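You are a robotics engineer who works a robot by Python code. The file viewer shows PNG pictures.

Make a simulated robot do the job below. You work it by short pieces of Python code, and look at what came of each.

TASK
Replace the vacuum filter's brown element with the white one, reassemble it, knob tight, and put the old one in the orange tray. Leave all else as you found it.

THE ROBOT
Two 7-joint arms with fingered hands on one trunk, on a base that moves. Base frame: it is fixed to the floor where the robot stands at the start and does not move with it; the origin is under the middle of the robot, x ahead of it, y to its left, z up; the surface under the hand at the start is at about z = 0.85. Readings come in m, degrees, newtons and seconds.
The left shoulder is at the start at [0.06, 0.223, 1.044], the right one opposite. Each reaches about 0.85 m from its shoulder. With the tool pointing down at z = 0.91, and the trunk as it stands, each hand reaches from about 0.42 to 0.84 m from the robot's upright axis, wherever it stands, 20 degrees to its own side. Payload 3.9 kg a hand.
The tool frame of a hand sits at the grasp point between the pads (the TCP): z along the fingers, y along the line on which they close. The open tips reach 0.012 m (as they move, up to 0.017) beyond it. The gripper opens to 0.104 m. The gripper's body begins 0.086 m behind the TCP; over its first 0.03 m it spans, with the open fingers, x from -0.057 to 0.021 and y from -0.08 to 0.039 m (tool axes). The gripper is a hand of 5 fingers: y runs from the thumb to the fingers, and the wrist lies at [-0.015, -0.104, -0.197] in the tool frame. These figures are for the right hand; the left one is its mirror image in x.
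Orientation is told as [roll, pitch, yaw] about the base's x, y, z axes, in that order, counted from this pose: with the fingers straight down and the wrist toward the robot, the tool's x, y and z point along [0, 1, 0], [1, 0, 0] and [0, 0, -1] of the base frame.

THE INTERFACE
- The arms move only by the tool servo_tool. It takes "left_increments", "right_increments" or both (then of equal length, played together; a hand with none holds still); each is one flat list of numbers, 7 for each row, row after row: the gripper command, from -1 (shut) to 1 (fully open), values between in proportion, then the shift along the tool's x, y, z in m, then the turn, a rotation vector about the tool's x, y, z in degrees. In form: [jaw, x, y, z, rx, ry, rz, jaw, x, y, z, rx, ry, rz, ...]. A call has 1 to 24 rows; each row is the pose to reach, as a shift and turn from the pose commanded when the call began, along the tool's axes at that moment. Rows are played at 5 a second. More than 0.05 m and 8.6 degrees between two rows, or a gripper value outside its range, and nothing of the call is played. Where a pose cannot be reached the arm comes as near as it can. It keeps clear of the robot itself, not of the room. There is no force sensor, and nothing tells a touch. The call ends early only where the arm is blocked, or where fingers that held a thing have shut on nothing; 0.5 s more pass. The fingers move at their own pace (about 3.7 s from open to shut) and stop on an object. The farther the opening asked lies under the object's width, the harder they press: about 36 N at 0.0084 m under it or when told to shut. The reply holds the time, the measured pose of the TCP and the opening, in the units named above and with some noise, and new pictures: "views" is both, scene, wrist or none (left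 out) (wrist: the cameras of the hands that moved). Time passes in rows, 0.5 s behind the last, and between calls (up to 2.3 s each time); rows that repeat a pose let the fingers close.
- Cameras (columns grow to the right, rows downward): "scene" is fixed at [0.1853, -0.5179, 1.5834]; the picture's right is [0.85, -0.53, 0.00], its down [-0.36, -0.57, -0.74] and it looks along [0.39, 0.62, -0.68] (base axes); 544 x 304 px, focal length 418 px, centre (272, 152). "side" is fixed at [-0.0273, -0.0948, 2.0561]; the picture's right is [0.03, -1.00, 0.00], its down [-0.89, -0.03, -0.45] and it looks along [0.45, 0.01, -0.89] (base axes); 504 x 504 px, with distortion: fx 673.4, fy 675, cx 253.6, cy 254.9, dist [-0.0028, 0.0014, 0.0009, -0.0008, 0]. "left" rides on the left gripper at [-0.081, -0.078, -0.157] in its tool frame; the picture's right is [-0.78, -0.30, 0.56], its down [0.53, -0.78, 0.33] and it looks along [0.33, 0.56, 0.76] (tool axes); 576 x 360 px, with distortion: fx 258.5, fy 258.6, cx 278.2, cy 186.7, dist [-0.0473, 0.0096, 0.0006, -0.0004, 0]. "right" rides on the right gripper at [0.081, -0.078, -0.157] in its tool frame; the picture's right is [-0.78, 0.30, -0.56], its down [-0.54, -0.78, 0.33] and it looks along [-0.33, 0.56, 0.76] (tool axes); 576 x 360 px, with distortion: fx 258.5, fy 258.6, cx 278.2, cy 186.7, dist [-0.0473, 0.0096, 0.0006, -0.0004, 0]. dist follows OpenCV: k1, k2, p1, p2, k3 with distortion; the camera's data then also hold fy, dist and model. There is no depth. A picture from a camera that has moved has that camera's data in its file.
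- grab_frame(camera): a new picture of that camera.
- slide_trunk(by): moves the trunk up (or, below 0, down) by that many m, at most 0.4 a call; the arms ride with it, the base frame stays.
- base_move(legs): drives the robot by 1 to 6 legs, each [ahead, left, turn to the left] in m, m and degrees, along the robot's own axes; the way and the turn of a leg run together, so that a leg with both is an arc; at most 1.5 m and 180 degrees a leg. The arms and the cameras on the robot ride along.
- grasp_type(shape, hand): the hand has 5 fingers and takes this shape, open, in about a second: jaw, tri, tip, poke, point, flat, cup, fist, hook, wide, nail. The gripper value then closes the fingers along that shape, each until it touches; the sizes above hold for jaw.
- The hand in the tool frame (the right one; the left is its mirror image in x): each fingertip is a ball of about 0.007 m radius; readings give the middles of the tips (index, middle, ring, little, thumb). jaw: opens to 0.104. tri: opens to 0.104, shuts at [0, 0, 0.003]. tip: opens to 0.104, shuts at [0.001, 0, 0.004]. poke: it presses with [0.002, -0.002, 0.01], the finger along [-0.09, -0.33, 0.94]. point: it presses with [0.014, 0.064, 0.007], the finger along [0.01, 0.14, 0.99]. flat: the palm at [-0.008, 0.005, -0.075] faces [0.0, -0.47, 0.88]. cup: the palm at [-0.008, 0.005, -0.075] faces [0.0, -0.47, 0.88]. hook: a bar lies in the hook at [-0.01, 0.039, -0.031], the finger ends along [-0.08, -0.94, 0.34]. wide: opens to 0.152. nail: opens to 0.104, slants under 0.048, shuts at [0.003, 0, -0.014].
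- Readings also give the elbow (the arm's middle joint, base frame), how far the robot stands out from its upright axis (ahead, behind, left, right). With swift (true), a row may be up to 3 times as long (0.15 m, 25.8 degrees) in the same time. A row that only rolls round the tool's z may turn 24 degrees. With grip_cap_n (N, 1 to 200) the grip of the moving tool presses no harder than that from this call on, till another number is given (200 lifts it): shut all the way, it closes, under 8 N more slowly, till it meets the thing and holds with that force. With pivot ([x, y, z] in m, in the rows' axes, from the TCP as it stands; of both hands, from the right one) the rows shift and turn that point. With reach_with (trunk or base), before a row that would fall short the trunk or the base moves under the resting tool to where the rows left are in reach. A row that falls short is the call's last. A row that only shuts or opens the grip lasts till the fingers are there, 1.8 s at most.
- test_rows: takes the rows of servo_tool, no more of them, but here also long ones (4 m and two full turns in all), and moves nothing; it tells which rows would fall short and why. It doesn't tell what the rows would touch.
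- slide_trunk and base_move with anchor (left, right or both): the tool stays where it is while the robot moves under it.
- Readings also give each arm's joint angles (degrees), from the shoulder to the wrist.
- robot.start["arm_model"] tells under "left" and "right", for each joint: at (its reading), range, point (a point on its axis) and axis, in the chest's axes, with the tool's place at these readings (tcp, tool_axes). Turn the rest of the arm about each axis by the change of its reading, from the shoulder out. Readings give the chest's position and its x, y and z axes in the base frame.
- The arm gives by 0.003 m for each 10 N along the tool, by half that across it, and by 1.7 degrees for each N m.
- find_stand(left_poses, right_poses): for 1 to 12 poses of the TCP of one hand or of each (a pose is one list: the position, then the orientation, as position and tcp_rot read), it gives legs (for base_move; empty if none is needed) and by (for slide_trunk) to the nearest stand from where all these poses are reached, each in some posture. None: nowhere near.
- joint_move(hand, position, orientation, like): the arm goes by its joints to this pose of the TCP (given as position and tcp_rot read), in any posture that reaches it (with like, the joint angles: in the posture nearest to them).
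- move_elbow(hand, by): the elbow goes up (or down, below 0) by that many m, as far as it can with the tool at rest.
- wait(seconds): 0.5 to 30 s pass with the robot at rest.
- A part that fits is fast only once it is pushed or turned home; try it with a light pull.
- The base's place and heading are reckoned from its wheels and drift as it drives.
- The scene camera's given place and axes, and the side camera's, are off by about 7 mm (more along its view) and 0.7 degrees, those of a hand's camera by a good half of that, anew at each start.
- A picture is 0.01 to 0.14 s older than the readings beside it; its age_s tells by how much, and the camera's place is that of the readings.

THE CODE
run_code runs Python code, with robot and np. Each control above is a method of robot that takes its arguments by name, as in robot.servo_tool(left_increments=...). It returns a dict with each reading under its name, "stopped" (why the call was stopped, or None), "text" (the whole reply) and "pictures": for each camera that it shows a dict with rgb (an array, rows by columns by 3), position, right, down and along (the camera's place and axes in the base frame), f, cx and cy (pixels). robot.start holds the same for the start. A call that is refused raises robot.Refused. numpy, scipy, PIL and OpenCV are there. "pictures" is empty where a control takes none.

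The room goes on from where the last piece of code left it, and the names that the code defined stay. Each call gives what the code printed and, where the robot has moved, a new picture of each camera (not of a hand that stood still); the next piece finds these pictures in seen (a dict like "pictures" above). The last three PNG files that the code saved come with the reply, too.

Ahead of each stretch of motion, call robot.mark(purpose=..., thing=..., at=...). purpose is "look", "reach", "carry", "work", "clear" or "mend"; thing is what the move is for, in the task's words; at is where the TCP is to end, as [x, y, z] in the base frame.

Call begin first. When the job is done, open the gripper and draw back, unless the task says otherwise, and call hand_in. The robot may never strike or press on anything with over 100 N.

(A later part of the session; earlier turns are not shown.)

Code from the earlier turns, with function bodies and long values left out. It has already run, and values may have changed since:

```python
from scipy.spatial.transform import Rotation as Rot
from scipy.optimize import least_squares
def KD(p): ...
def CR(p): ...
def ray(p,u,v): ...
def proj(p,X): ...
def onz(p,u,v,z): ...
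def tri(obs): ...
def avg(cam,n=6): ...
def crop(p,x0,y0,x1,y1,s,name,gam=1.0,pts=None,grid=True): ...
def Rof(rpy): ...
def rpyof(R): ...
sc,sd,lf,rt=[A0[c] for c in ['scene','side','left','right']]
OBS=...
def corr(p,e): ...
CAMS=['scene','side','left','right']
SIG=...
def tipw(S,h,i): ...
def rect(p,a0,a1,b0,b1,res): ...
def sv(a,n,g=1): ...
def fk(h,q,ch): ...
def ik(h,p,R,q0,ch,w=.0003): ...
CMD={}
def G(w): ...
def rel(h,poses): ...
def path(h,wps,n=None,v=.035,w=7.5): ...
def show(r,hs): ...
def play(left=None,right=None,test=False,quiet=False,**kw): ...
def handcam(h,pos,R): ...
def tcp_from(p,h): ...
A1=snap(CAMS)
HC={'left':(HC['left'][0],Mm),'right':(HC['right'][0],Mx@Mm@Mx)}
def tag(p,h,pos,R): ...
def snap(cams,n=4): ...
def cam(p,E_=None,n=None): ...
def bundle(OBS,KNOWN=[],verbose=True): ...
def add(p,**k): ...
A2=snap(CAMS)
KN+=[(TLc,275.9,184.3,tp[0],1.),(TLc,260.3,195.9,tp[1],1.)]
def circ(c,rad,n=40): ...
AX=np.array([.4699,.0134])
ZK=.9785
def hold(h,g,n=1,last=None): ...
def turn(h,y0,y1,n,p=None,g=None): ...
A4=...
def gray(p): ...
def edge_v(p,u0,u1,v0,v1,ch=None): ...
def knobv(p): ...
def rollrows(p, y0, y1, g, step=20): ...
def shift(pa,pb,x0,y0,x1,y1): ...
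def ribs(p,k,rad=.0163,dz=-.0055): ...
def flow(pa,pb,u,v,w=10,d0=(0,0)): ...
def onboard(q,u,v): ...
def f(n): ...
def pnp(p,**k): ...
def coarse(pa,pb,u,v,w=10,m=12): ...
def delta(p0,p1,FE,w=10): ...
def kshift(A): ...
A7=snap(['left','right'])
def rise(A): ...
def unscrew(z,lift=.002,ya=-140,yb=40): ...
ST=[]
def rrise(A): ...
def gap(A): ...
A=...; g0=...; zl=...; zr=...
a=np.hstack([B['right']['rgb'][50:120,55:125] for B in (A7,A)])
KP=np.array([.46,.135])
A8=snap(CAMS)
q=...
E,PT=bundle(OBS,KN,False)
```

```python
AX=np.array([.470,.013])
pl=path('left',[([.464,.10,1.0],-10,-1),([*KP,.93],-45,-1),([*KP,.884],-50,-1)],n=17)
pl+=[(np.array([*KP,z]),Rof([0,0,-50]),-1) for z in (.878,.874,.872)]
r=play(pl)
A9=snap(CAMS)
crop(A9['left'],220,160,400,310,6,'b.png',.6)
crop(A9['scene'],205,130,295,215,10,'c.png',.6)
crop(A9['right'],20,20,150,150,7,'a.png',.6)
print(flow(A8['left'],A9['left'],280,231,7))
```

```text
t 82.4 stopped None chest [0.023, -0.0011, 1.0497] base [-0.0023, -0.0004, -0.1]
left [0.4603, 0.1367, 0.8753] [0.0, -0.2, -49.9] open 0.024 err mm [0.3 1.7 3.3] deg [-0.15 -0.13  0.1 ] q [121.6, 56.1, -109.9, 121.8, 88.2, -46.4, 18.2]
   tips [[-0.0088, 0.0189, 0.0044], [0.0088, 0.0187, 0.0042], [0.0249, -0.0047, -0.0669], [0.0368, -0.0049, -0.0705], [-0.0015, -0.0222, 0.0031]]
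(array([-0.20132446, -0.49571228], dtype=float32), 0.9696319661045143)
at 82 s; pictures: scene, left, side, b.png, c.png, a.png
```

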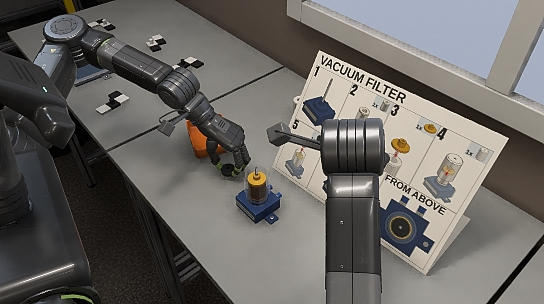

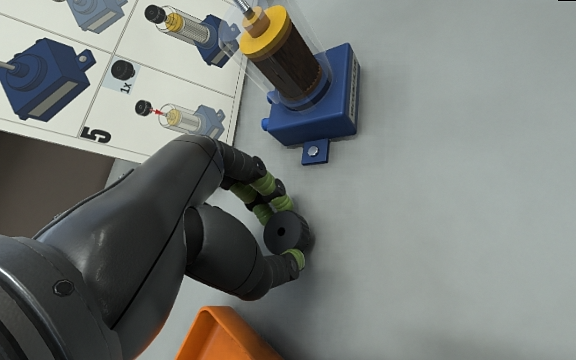

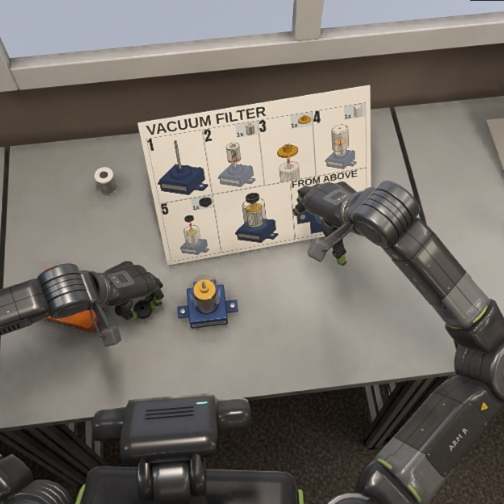

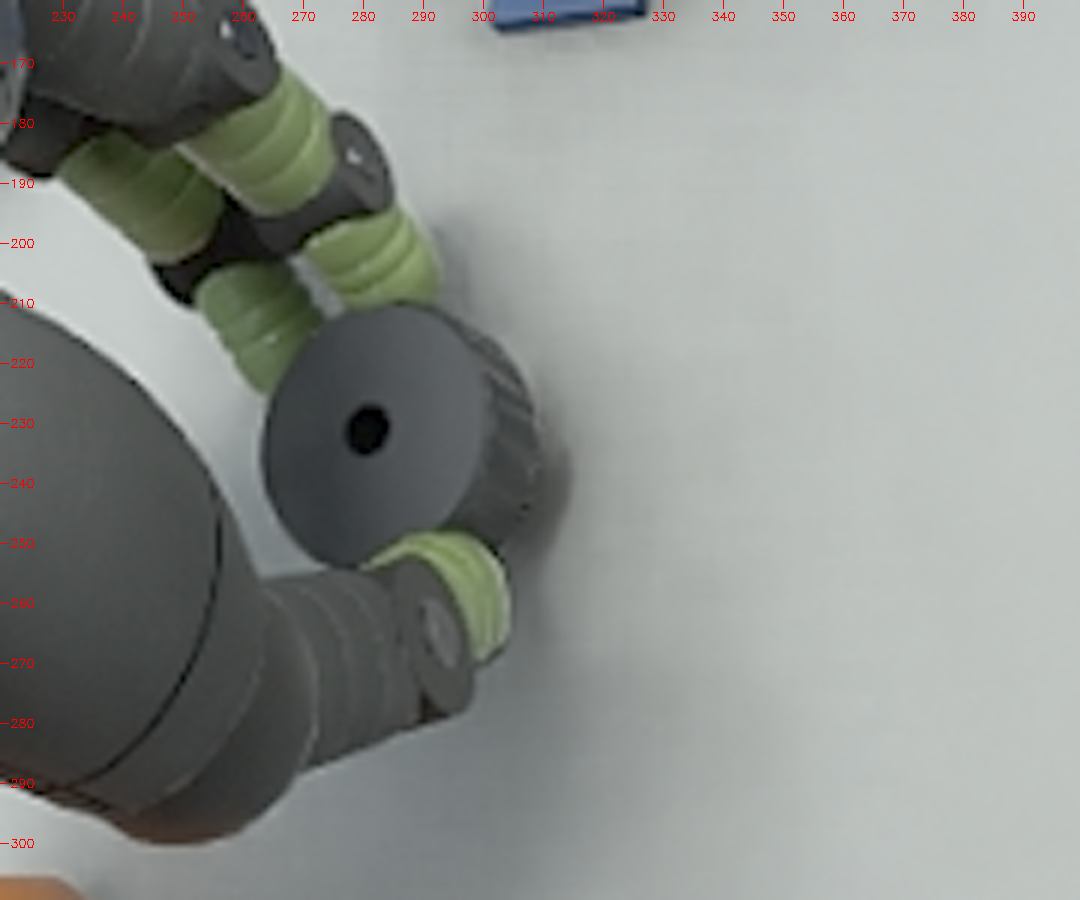

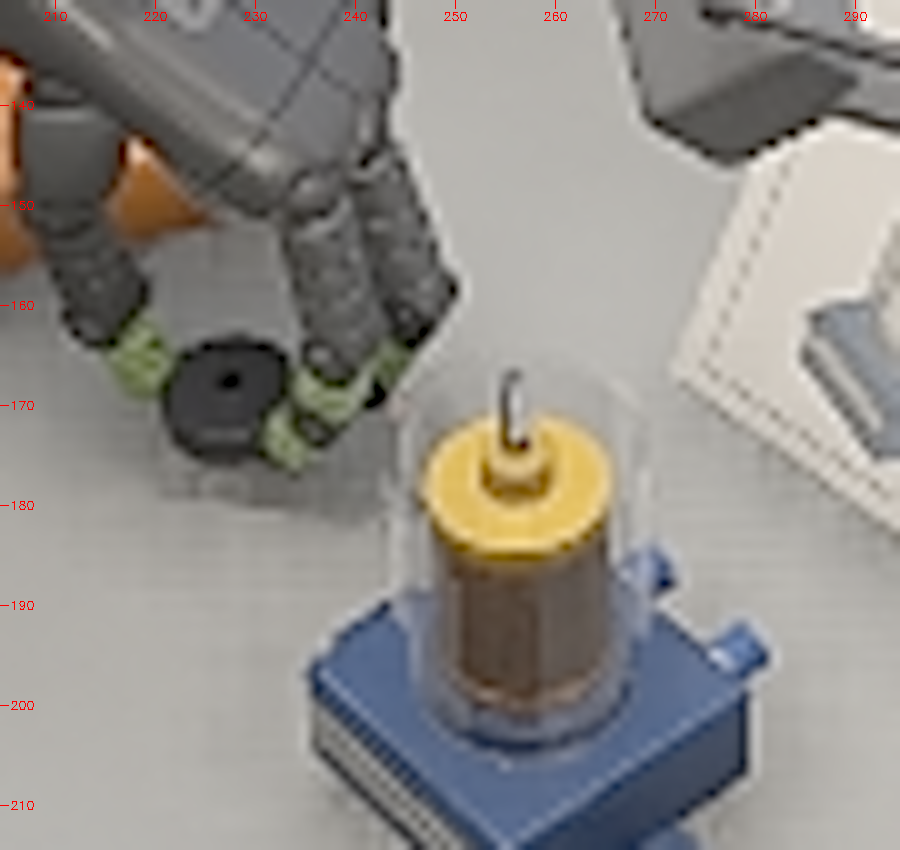

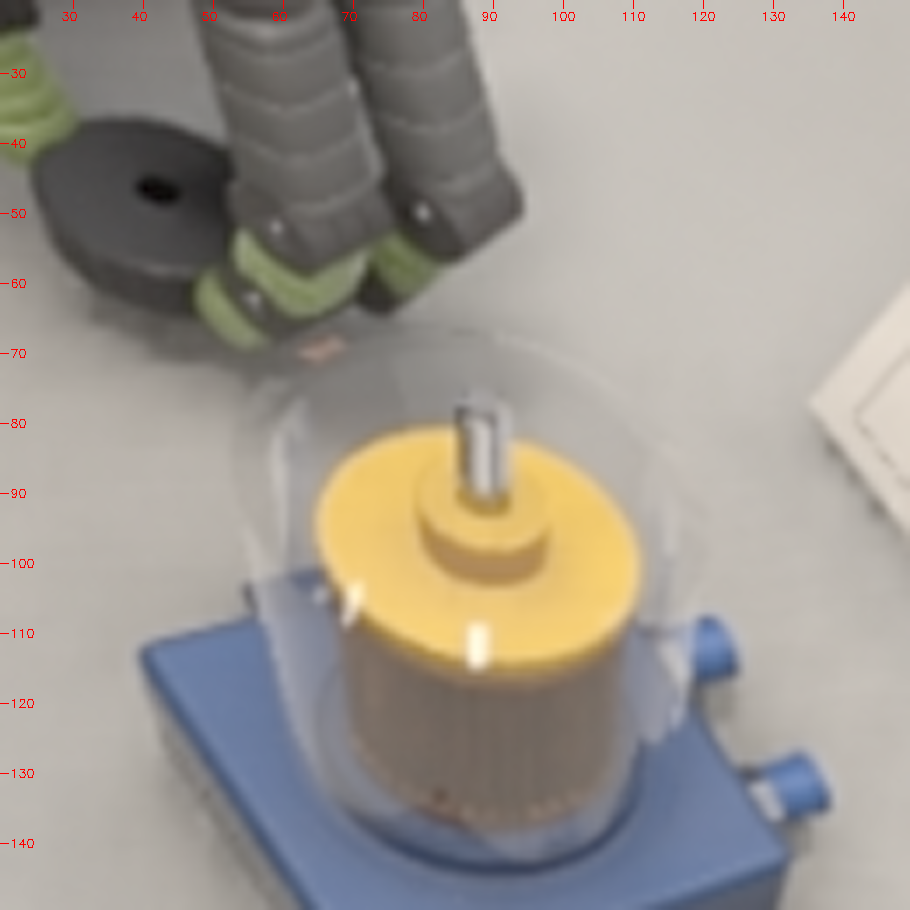

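```python
print(tri([(cam(A9['left']),280.2,230.6),(cam(A9['right']),42.1,46.3),(cam(A9['scene']),227.5,167.5)]))
crop(A9['left'],210,0,380,180,6,'a.png',.6,proj(cam(A9['left']),[PT[k] for k in ['bNL','bFL','bNR','gNL','gFL','boltL','tLF','tLN']]))
```

```text
(array([0.45909047, 0.1340504 , 0.87606471]), [0.0011, 0.0008, 0.0007])
at 82 s; pictures: a.png
```

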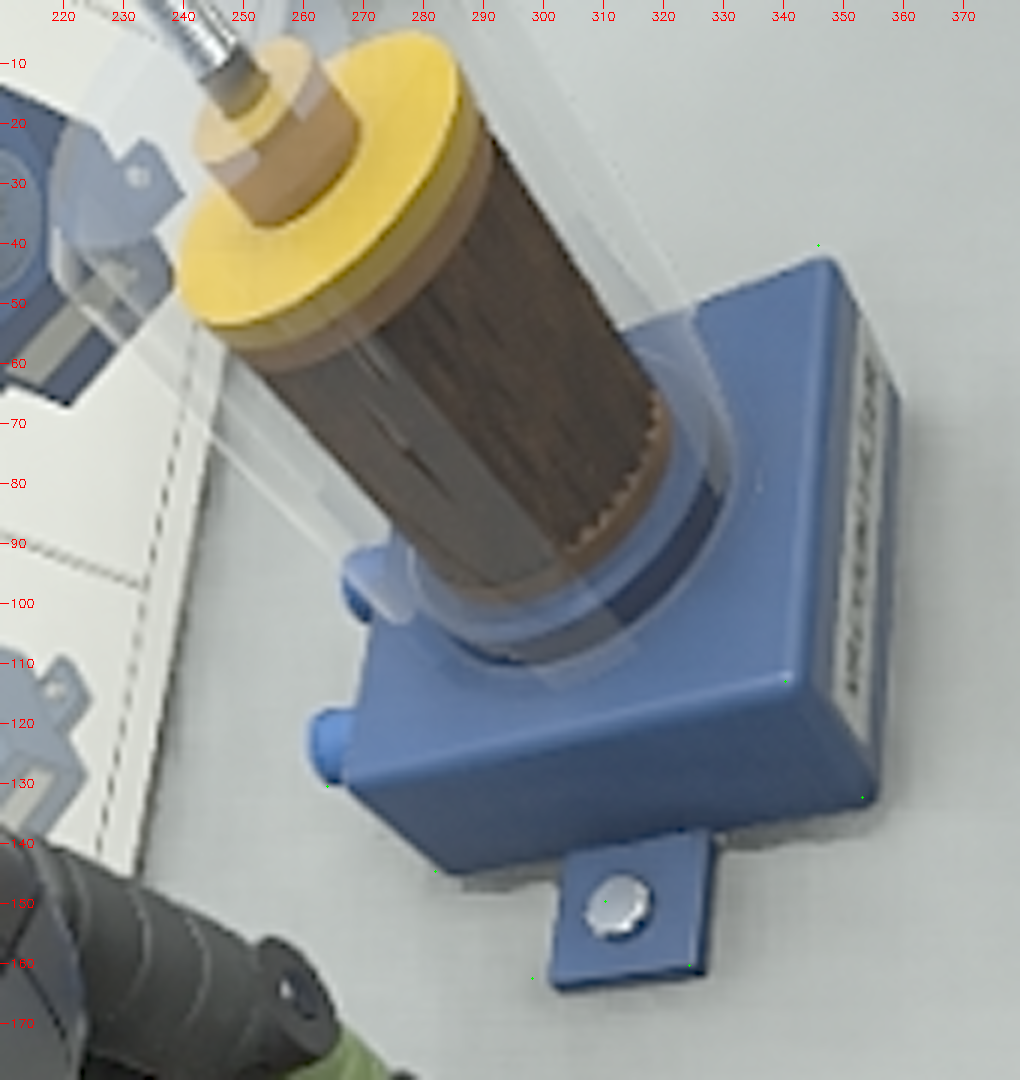

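```python
robot.mark(purpose='clear',thing='knob',at=[.49,.185,.985])
pl=hold('left',G(.05)); CM=dict(CMD['left']); CMD['left']['g']=G(.05)
pl+=path('left',[([*KP,.90],-50,G(.055)),([.49,.185,.985],-55,G(.065))],n=7)
r=play(pl)
robot.mark(purpose='reach',thing='clear bowl',at=[.470,.013,.945])
r=robot.grasp_type(shape='tri',hand='right')
r=play(right=path('right',[([.478,-.01,1.03],26,G(.085)),([.471,.0145,1.0],25,G(.085))],n=9))
A10=snap(CAMS)
crop(A10['right'],160,130,380,330,5,'a.png',.6)
crop(A10['left'],250,20,420,260,4,'b.png',.6)
```

```text
t 85.5 stopped None chest [0.0223, 0.0012, 1.0518] base [-0.0023, -0.0004, -0.1]
left [0.4879, 0.1858, 0.9884] [-0.2, -0.3, -55.0] open 0.0645 err mm [-2.1  0.8  3.4] deg [-0.36 -0.01 -0.  ] q [128.0, 58.4, -99.4, 106.7, 112.5, -62.6, -7.0]
   tips [[-0.0087, 0.0393, 0.0044], [0.0088, 0.0385, 0.0032], [0.0252, -0.0079, -0.0549], [0.0367, -0.0073, -0.0616], [0.0, -0.0395, 0.0029]]
t 89.4 stopped None chest [0.0227, 0.0006, 1.0508] base [-0.0023, -0.0004, -0.1]
right [0.4675, 0.0132, 1.0006] [0.1, 0.0, 25.1] open 0.0854 err mm [-3.5 -1.3  0.6] deg [0.09 0.04 0.1 ] q [106.7, 21.8, -68.0, 110.0, -108.8, 93.3, -120.3]
   tips [[0.0091, 0.0494, 0.0042], [-0.009, 0.0493, 0.004], [-0.025, -0.0077, -0.0555], [-0.0354, -0.0079, -0.0625], [0.0001, -0.0501, 0.004]]
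at 89 s; pictures: scene, right, left, side, a.png, b.png
```

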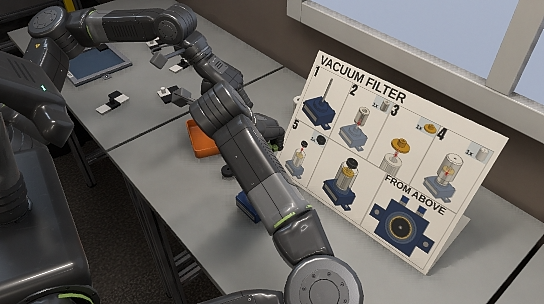

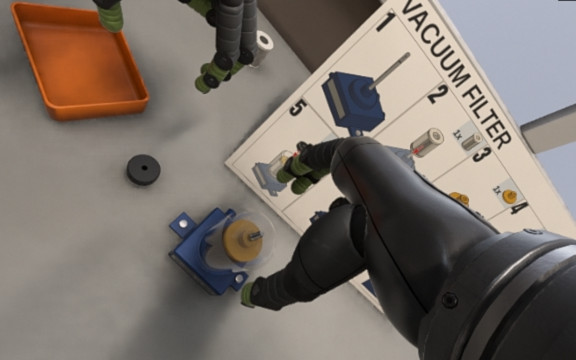

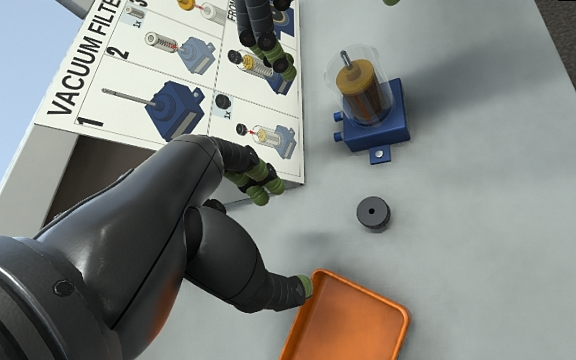

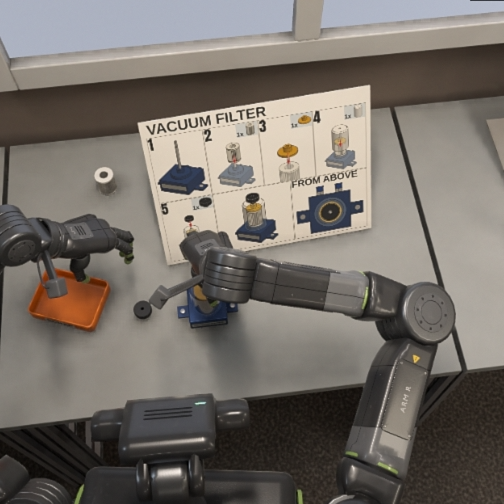

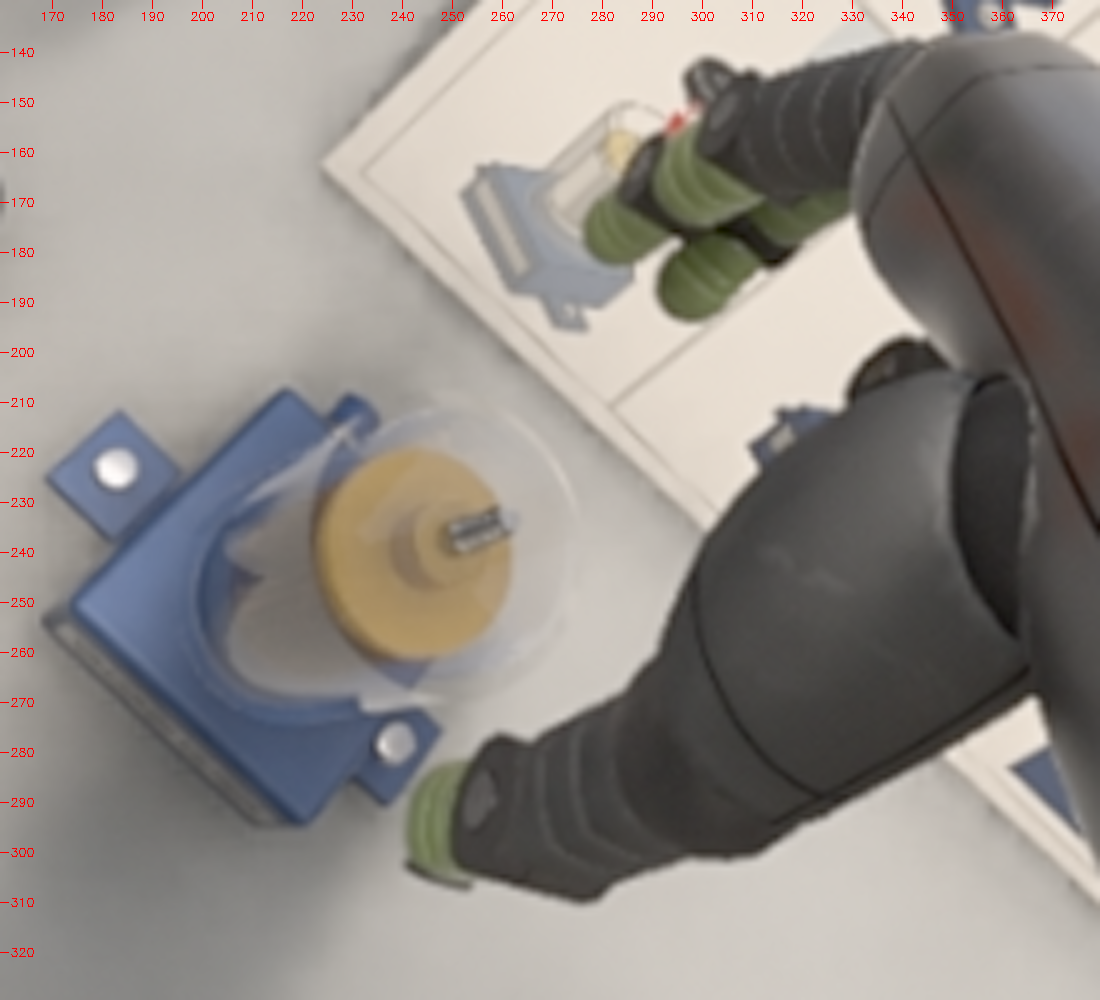

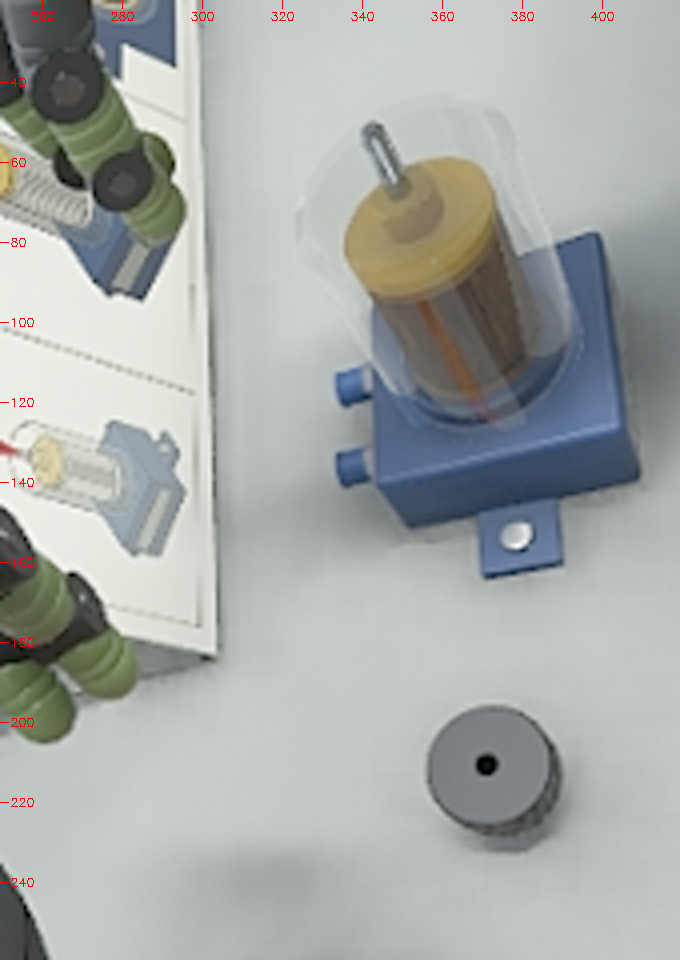

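```python
crop(A10['right'],110,15,290,200,5,'a.png',.7)
add(A10['right'],boltL=(182.9,223.1),boltR=(238.7,278.1),bFL=(216.9,206.7),bNL=(173.5,250.7),bNR=(220.5,294.7),gNL=(167.5,253.5),tLF=(183.5,211.1),tLN=(169.1,225.1),BL=(223.5,162.5),rod=(260.1,233.7))
add(A10['left'],boltL=(378.8,153.3),bNR=(399.3,77.3),bNL=(405.3,127.5),bFL=(343.5,139.3),gNL=(409.5,139.5),gFL=(351.8,151.8),rod=(343,53))
add(A9['left'],boltL=(312.5,150.2),bNR=(347.7,41.7),bNL=(341.8,113.3),bFL=(265.8,130.5),gNL=(355.5,133.3),gFL=(284.5,145.5))
add(A1['right'],rod=(88.2,76.5))
TRc=dict(A10['right']); TRc['tR']=np.eye(3); TRc.pop('n',None); TRc['tool']=True; TRc['tp']=np.zeros(3)
def cam(p,E_=None,n=None):
    E_=E_ or E; c=p['cam']
    if c in CMD:
        n=p.get('n',np.zeros(6)) if n is None else n
        R=Rot.from_rotvec(n[3:]).as_matrix()@p['tR']; q=dict(p)
        q['position']=p['tp']+n[:3]+(E_['off'] if c=='right' and not p.get('tool') else 0)+R@HC[c][0]; q['right'],q['down'],q['along']=HC[c][1]@R.T; p=q
    return corr(p,E_[c])
tp=np.array(r['right_fingertips']); print(proj(cam(TRc),tp[:2]))
KN+=[(TRc,282.9,175.7,tp[0],.8),(TRc,297.5,187.1,tp[1],.8)]
import inspect
def bundle(OBS,KNOWN=[],verbose=True):
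    names=list(OBS); pics={id(p):p for n in names for p,_,_ in OBS[n] if p['cam'] in CMD}; ids=list(pics); k0=27+6*len(ids)
    X0=np.concatenate([np.zeros(k0)]+[PT[n] if n in PT else tri(OBS[n])[0] for n in names])
    NS=np.array([.0009]*3+[np.radians(.18)]*3); by={}
    for i,n in enumerate(names):
        for p,u,v in OBS[n]: by.setdefault(id(p),[p,[],[]]); by[id(p)][1].append(i); by[id(p)][2].append((u,v))
    def un(x):
        E={c:x[6*i:6*i+6] for i,c in enumerate(CAMS)}; E['off']=x[24:27]; N={k:x[27+6*i:33+6*i] for i,k in enumerate(ids)}; return E,N
    def f(x):
        E,N=un(x); r=[E[c]/SIG[c] for c in CAMS]+[E['off']/.002]+[N[k]/NS for k in ids]; X=x[k0:].reshape(-1,3)
        for k,(p,ii,uv) in by.items(): r.append(((proj(cam(p,E,N.get(k)),X[ii])-uv)/.4).ravel())
        for p,u,v,Y,s in KNOWN: r.append((proj(cam(p,E,N.get(id(p))),Y)[0]-[u,v])/s)
        return np.concatenate(r)
    s=least_squares(f,X0,x_scale=.01); x=s.x; sg=np.sqrt(np.diag(np.linalg.inv(s.jac.T@s.jac)))
    E,N=un(x); P_={n:x[k0+3*i:k0+3+3*i] for i,n in enumerate(names)}
    for k in ids: pics[k]['n']=N[k]
    print('cost',s.cost,len(s.fun),'off',(E['off']*1000).round(1))
    for c in CAMS: print(c,np.round(E[c][:3]*1000,1),np.round(np.degrees(E[c][3:]),2))
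    for k in ids: print(' n',pics[k]['cam'],pics[k]['tp'].round(3),(N[k][:3]*1000).round(1),np.degrees(N[k][3:]).round(2))
    for i,n in enumerate(names): print(n,P_[n].round(4),(sg[k0+3*i:k0+3+3*i]*1000).round(1))
    return E,P_
E,PT=bundle(OBS,KN)
```

```text
[[284.90849798 173.9330964 ]
 [300.51553699 185.10045496]]
cost 55.81843628168718 315 off [-2.1 -1.3 -0.5]
scene [-2.2 -0.7 -1.8] [ 0.69  0.49 -0.  ]
side [-0.8  0.1  3.8] [-0.5   0.13 -0.09]
left [-1.1  1.2 -0.9] [-0.18 -0.3  -0.03]
right [-0.5  0.8 -8.9] [ 0.42 -0.08  0.31]
 n left [0.505 0.1   1.06 ] [-0.5  0.8 -0.7] [ 0.09  0.09 -0.03]
 n right [ 0.53  -0.185  1.055] [-0.4 -0.6 -0.2] [-0.11 -0.    0.04]
 n left [0.47  0.013 1.   ] [ 0.4 -0.7 -0.3] [ 0.05 -0.04 -0.2 ]
 n right [ 0.57  -0.172  1.135] [ 0.4  0.4 -0.4] [ 0.03 -0.06 -0.02]
 n left [0.47  0.013 0.978] [0.6 0.1 0.1] [ 0.06 -0.14  0.05]
 n left [0.47  0.013 1.018] [-0.5 -0.4 -0.4] [-0.01  0.02  0.01]
 n right [0.471 0.014 1.   ] [-0.4 -0.   0.6] [-0.12  0.09 -0.02]
 n left [0.49  0.185 0.985] [-0.2  0.3  0.8] [-0.12  0.13  0.16]
 n left [0.46  0.135 0.872] [0.8 0.1 0.6] [-0.   -0.11 -0.03]
 n left [0.581 0.239 1.086] [-0.3  0.1 -0.2] [ 0.06  0.05 -0.03]
knob [0.47   0.0129 0.98  ] [0.5 0.5 1.1]
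boltR [ 0.4773 -0.0342  0.8578] [0.6 0.6 1.4]
bNR [ 0.4412 -0.0269  0.8803] [0.5 0.6 1.2]
bFR [ 0.5098 -0.0165  0.8819] [0.6 0.7 1.8]
bNL [0.4306 0.0421 0.8805] [0.5 0.5 1.1]
tRN [ 0.4673 -0.0458  0.8533] [0.6 0.7 1.8]
tRF [ 0.4908 -0.0419  0.8535] [0.6 0.7 1.9]
tLF [0.4726 0.0718 0.8558] [0.6 0.5 1.7]
BL [0.5601 0.0973 0.8552] [0.6 0.6 1.4]
TL [0.7074 0.1322 1.1146] [2.3 0.9 2. ]
TR [ 0.8026 -0.2761  1.1145] [2.5 1.6 2.2]
BR [ 0.6568 -0.3103  0.8541] [1.7 1.4 3. ]
white [0.7421 0.24   0.8985] [3.6 1.5 4.6]
boltL [0.463  0.0601 0.8569] [0.6 0.5 1.4]
bFL [0.4989 0.0529 0.8818] [0.6 0.5 1.3]
tLN [0.4501 0.0676 0.8529] [0.8 0.6 2.4]
gNR [ 0.4413 -0.0264  0.8516] [0.6 0.8 2.1]
gFR [ 0.5089 -0.0175  0.8549] [0.8 1.  2.6]
gNL [0.4307 0.0418 0.8512] [0.6 0.6 1.3]
gFL [0.4994 0.0522 0.8506] [0.7 0.6 1.6]
rod [0.4701 0.0135 0.9737] [0.6 0.6 1.1]
at 89 s; pictures: a.png
```

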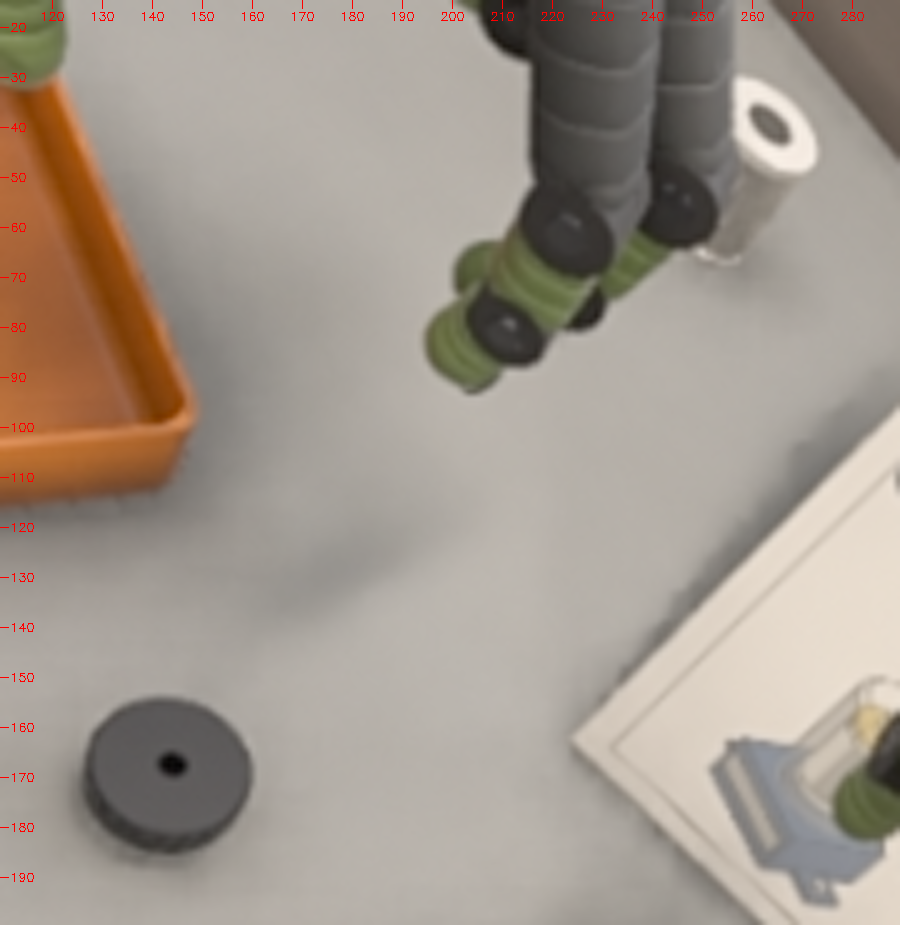

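```python
add(A10['right'],white=(263.5,39.5),knob2=(143.9,167.5)); add(A10['left'],knob2=(371,210.8))
AX=np.array([.470,.0132]); AXR=np.array([.4727,.0146])
pr=path('right',[([*AXR,.975],25,G(.08)),([*AXR,.945],25,G(.07))],n=6); pr+=hold('right',-1,2,pr[-1])
r=play(right=pr,grip_cap_n=12)
A11=snap(['left','right'])
crop(A11['right'],180,140,360,320,5,'a.png',.6)
crop(A11['left'],270,0,430,170,6,'b.png',.6)
```

```text
t 93.1 stopped None chest [0.0229, 0.0007, 1.0508] base [-0.0023, -0.0004, -0.1]
right [0.4716, 0.0146, 0.9452] [0.1, 0.0, 25.1] open 0.0466 err mm [-1.1  0.   0.2] deg [0.09 0.04 0.1 ] q [101.3, 23.4, -72.3, 113.5, -115.1, 89.4, -118.4]
   tips [[0.0091, 0.0286, 0.0041], [-0.0094, 0.0289, 0.0037], [-0.0247, -0.0077, -0.062], [-0.036, -0.008, -0.0681], [-0.0006, -0.0347, 0.0028]]
at 93 s; pictures: scene, right, side, a.png, b.png
```

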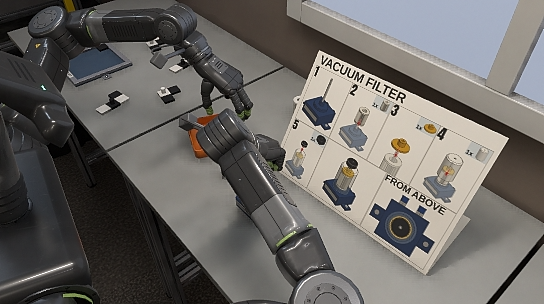

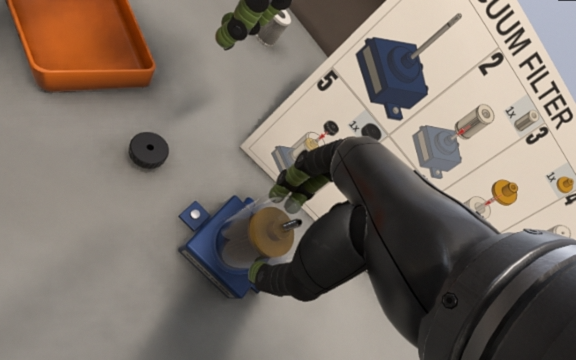

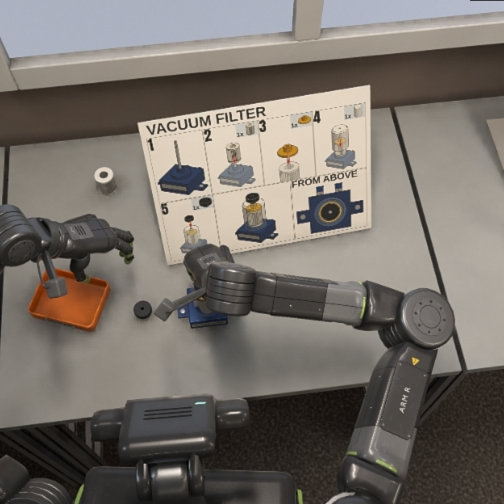

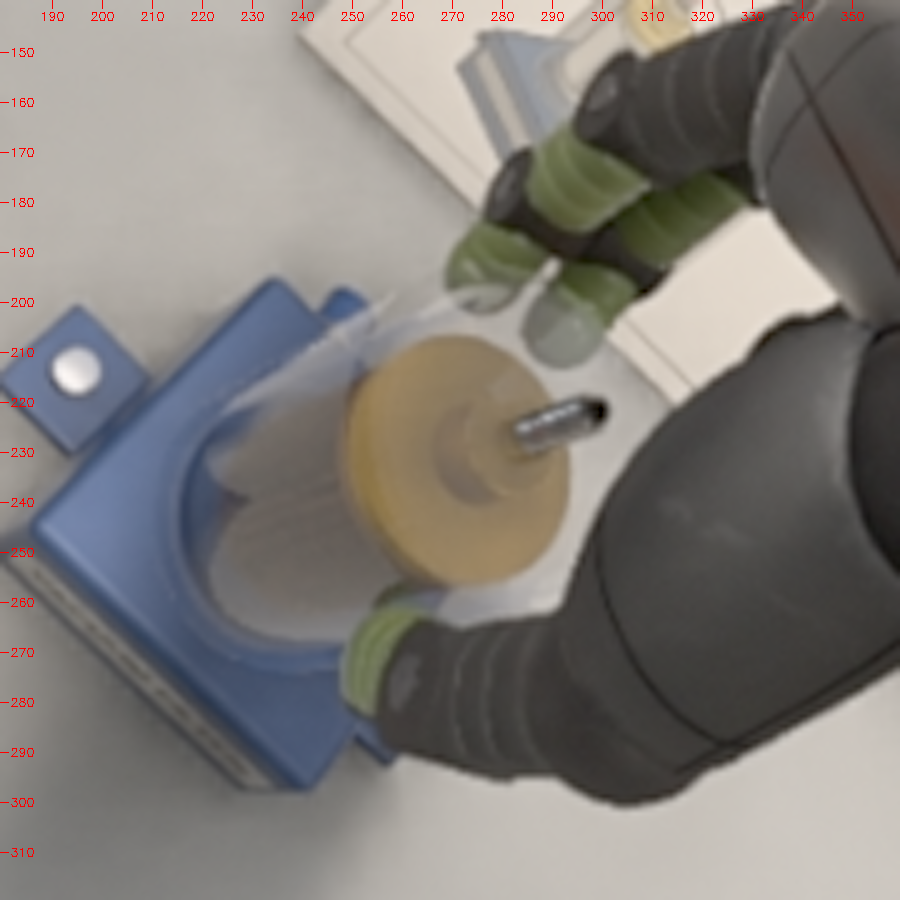

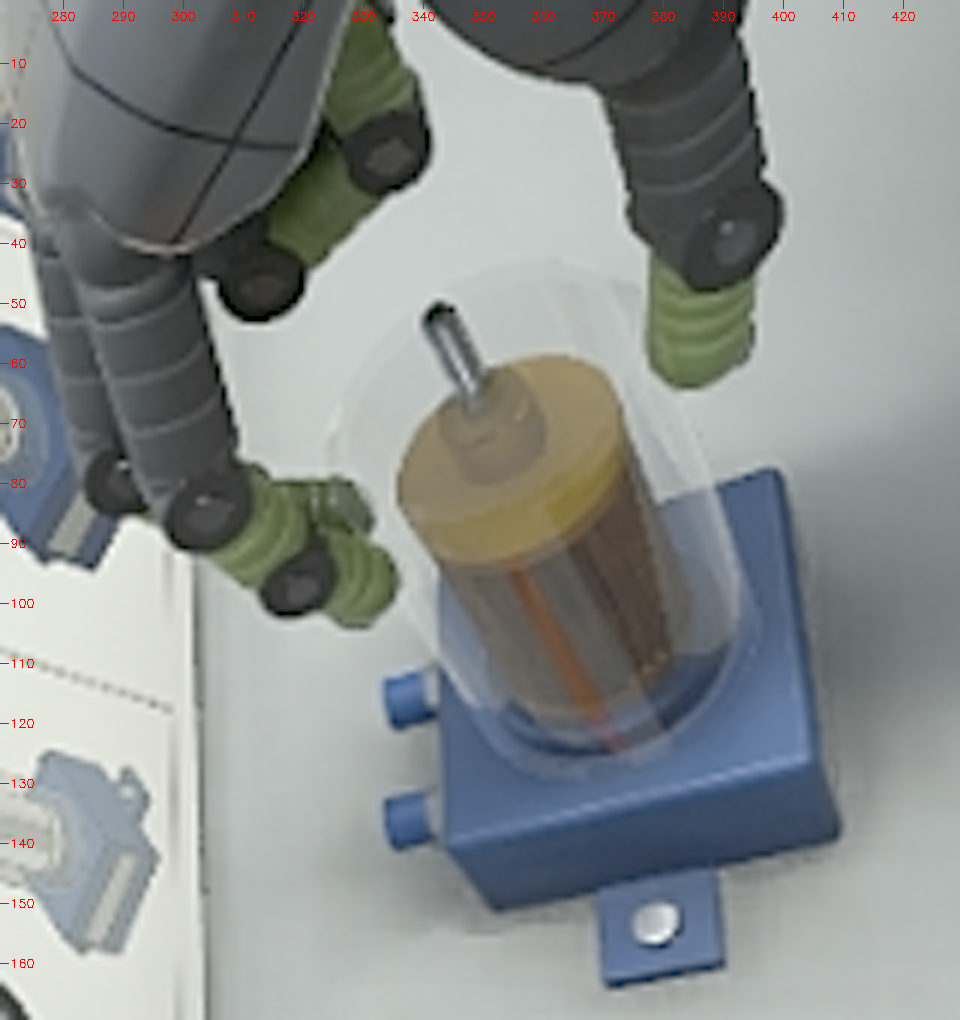

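```python
BP=np.array([.49,-.125])
robot.mark(purpose='carry',thing='clear bowl',at=[*map(float,BP),.915])
pr=[(np.array([*AXR,z]),Rof([0,0,25]),-1) for z in (.948,.954,.963,.976,.992,1.01,1.028,1.044,1.055)]
r=play(right=pr)
A12=snap(['left','right'])
crop(A12['right'],150,140,350,320,5,'a.png',.6)
crop(A12['left'],270,0,430,170,6,'b.png',.6)
```

```text
t 95.5 stopped None chest [0.0227, 0.0007, 1.0508] base [-0.0023, -0.0004, -0.1]
right [0.4715, 0.013, 1.0576] [0.1, 0.0, 25.1] open 0.0467 err mm [-1.2 -1.6  2.6] deg [0.09 0.04 0.1 ] q [112.7, 20.1, -64.9, 103.5, -103.3, 96.2, -124.0]
   tips [[0.0091, 0.0286, 0.0041], [-0.0094, 0.0289, 0.0037], [-0.0248, -0.0044, -0.0662], [-0.0372, -0.0047, -0.0713], [-0.0006, -0.0347, 0.0028]]
at 95 s; pictures: scene, right, side, a.png, b.png
```

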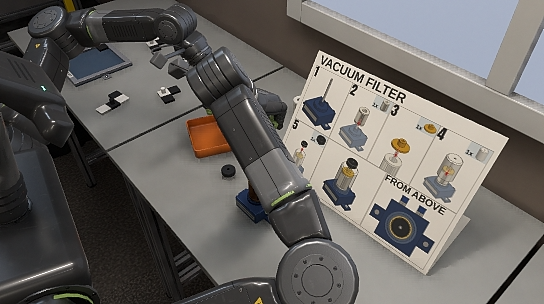

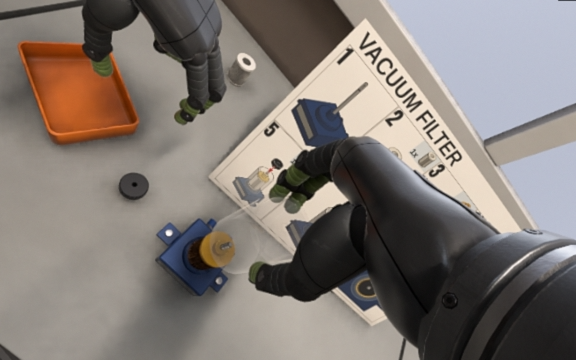

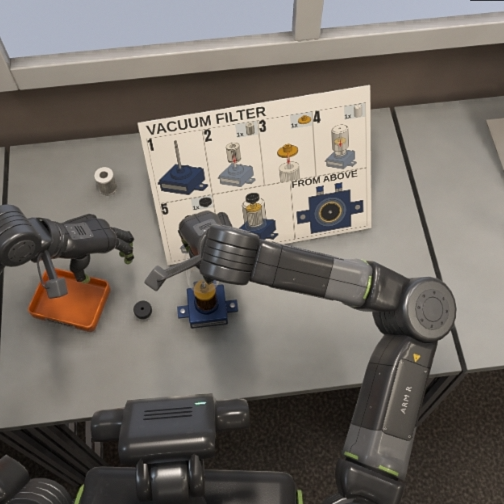

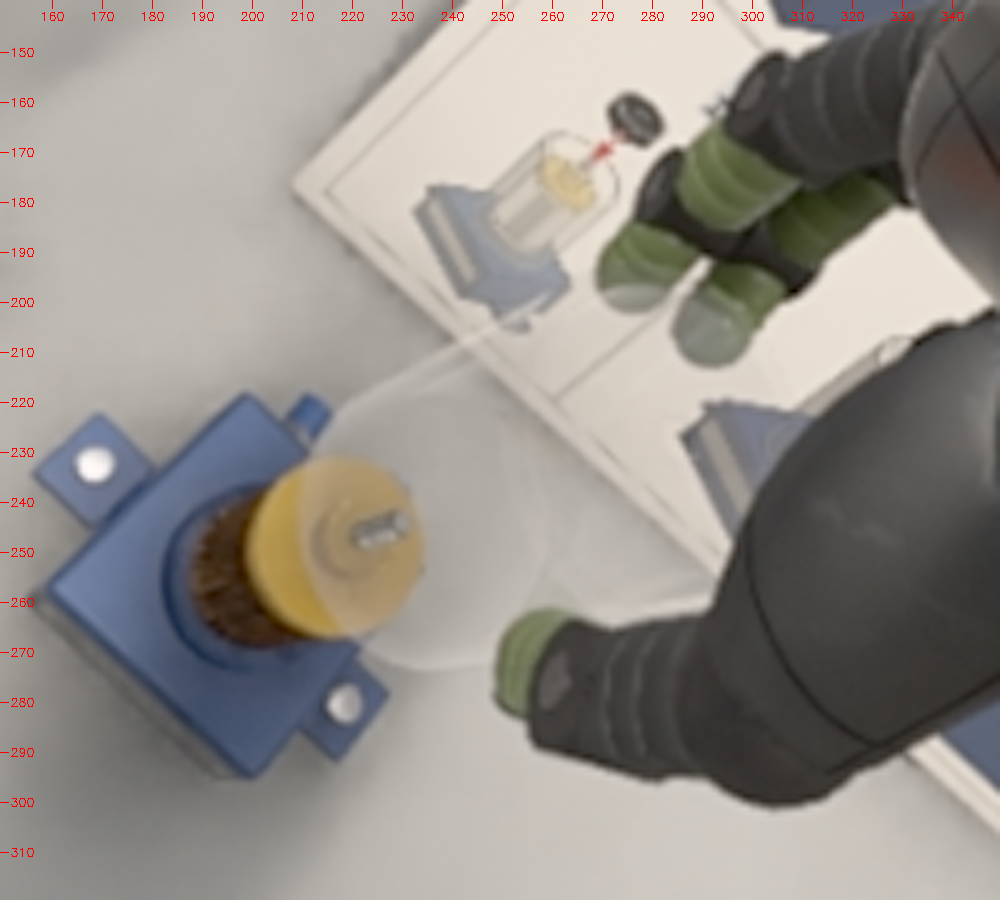

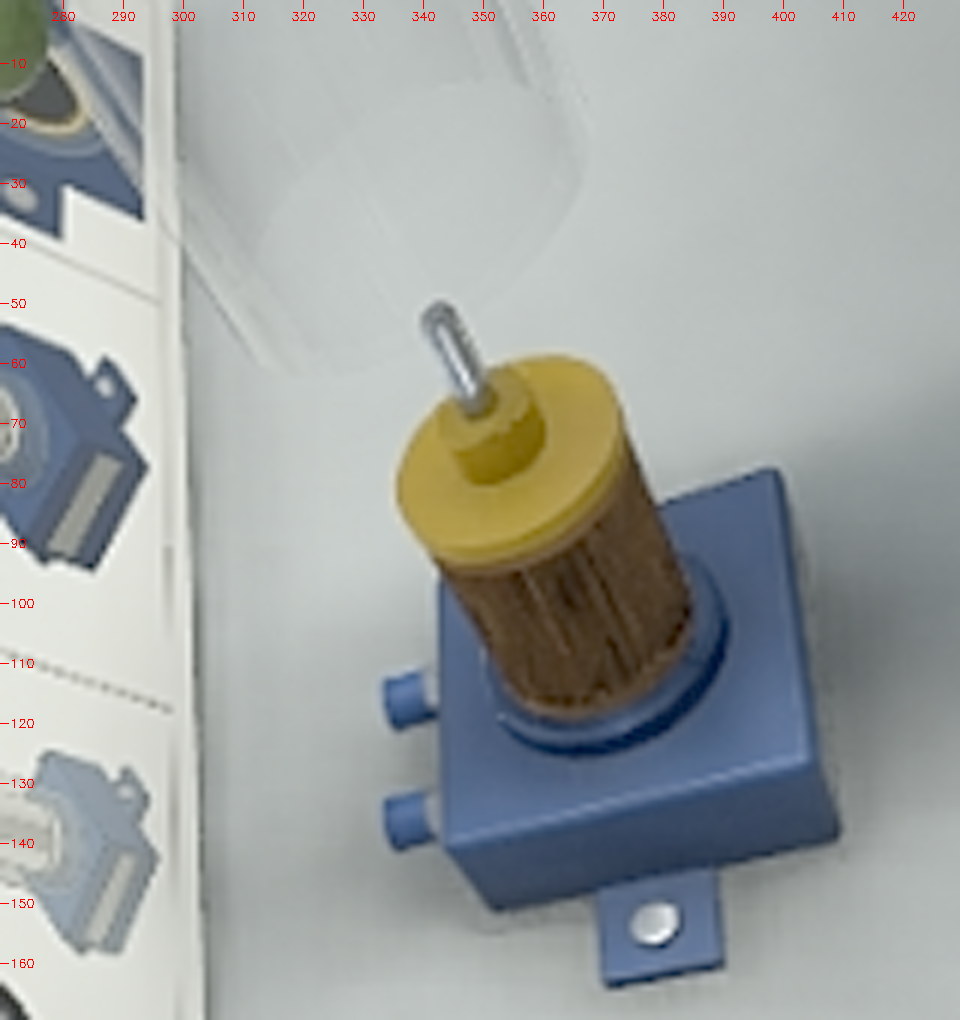

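```python
pr=path('right',[([.484,-.08,1.04],25,-1),([*BP,.975],25,-1),([*BP,.926],25,-1)],n=11)
pr+=[(np.array([*BP,z]),Rof([0,0,25]),-1) for z in (.919,.9145)]
t=play(right=pr,test=True)
if 'fall short' not in t['text']:
    r=play(right=pr)
    A13=snap(CAMS)
    crop(A13['right'],0,30,350,320,3,'a.png',.6)
    crop(A13['left'],290,0,430,170,6,'b.png',.6)
```

```text
every row is in reach
right fingertips at the last pose, as now bent (base frame): [[0.51, -0.106, 0.911], [0.518, -0.122, 0.911], [0.495, -0.15, 0.981], [0.499, -0.162, 0.986], [0.456, -0.141, 0.912]]
t 99.0 stopped None chest [0.0231, -0.0012, 1.052] base [-0.0023, -0.0004, -0.1]
right [0.4869, -0.1273, 0.9156] [0.1, 0.0, 25.1] open 0.0467 err mm [-3.1 -2.3  1.1] deg [0.09 0.04 0.1 ] q [91.9, 47.7, -66.3, 120.8, -112.4, 81.9, -134.8]
   tips [[0.0091, 0.0286, 0.0041], [-0.0086, 0.0284, 0.0033], [-0.0248, -0.0044, -0.0662], [-0.0372, -0.0047, -0.0713], [0.0011, -0.0347, 0.0029]]
at 99 s; pictures: scene, right, side, a.png, b.png
```

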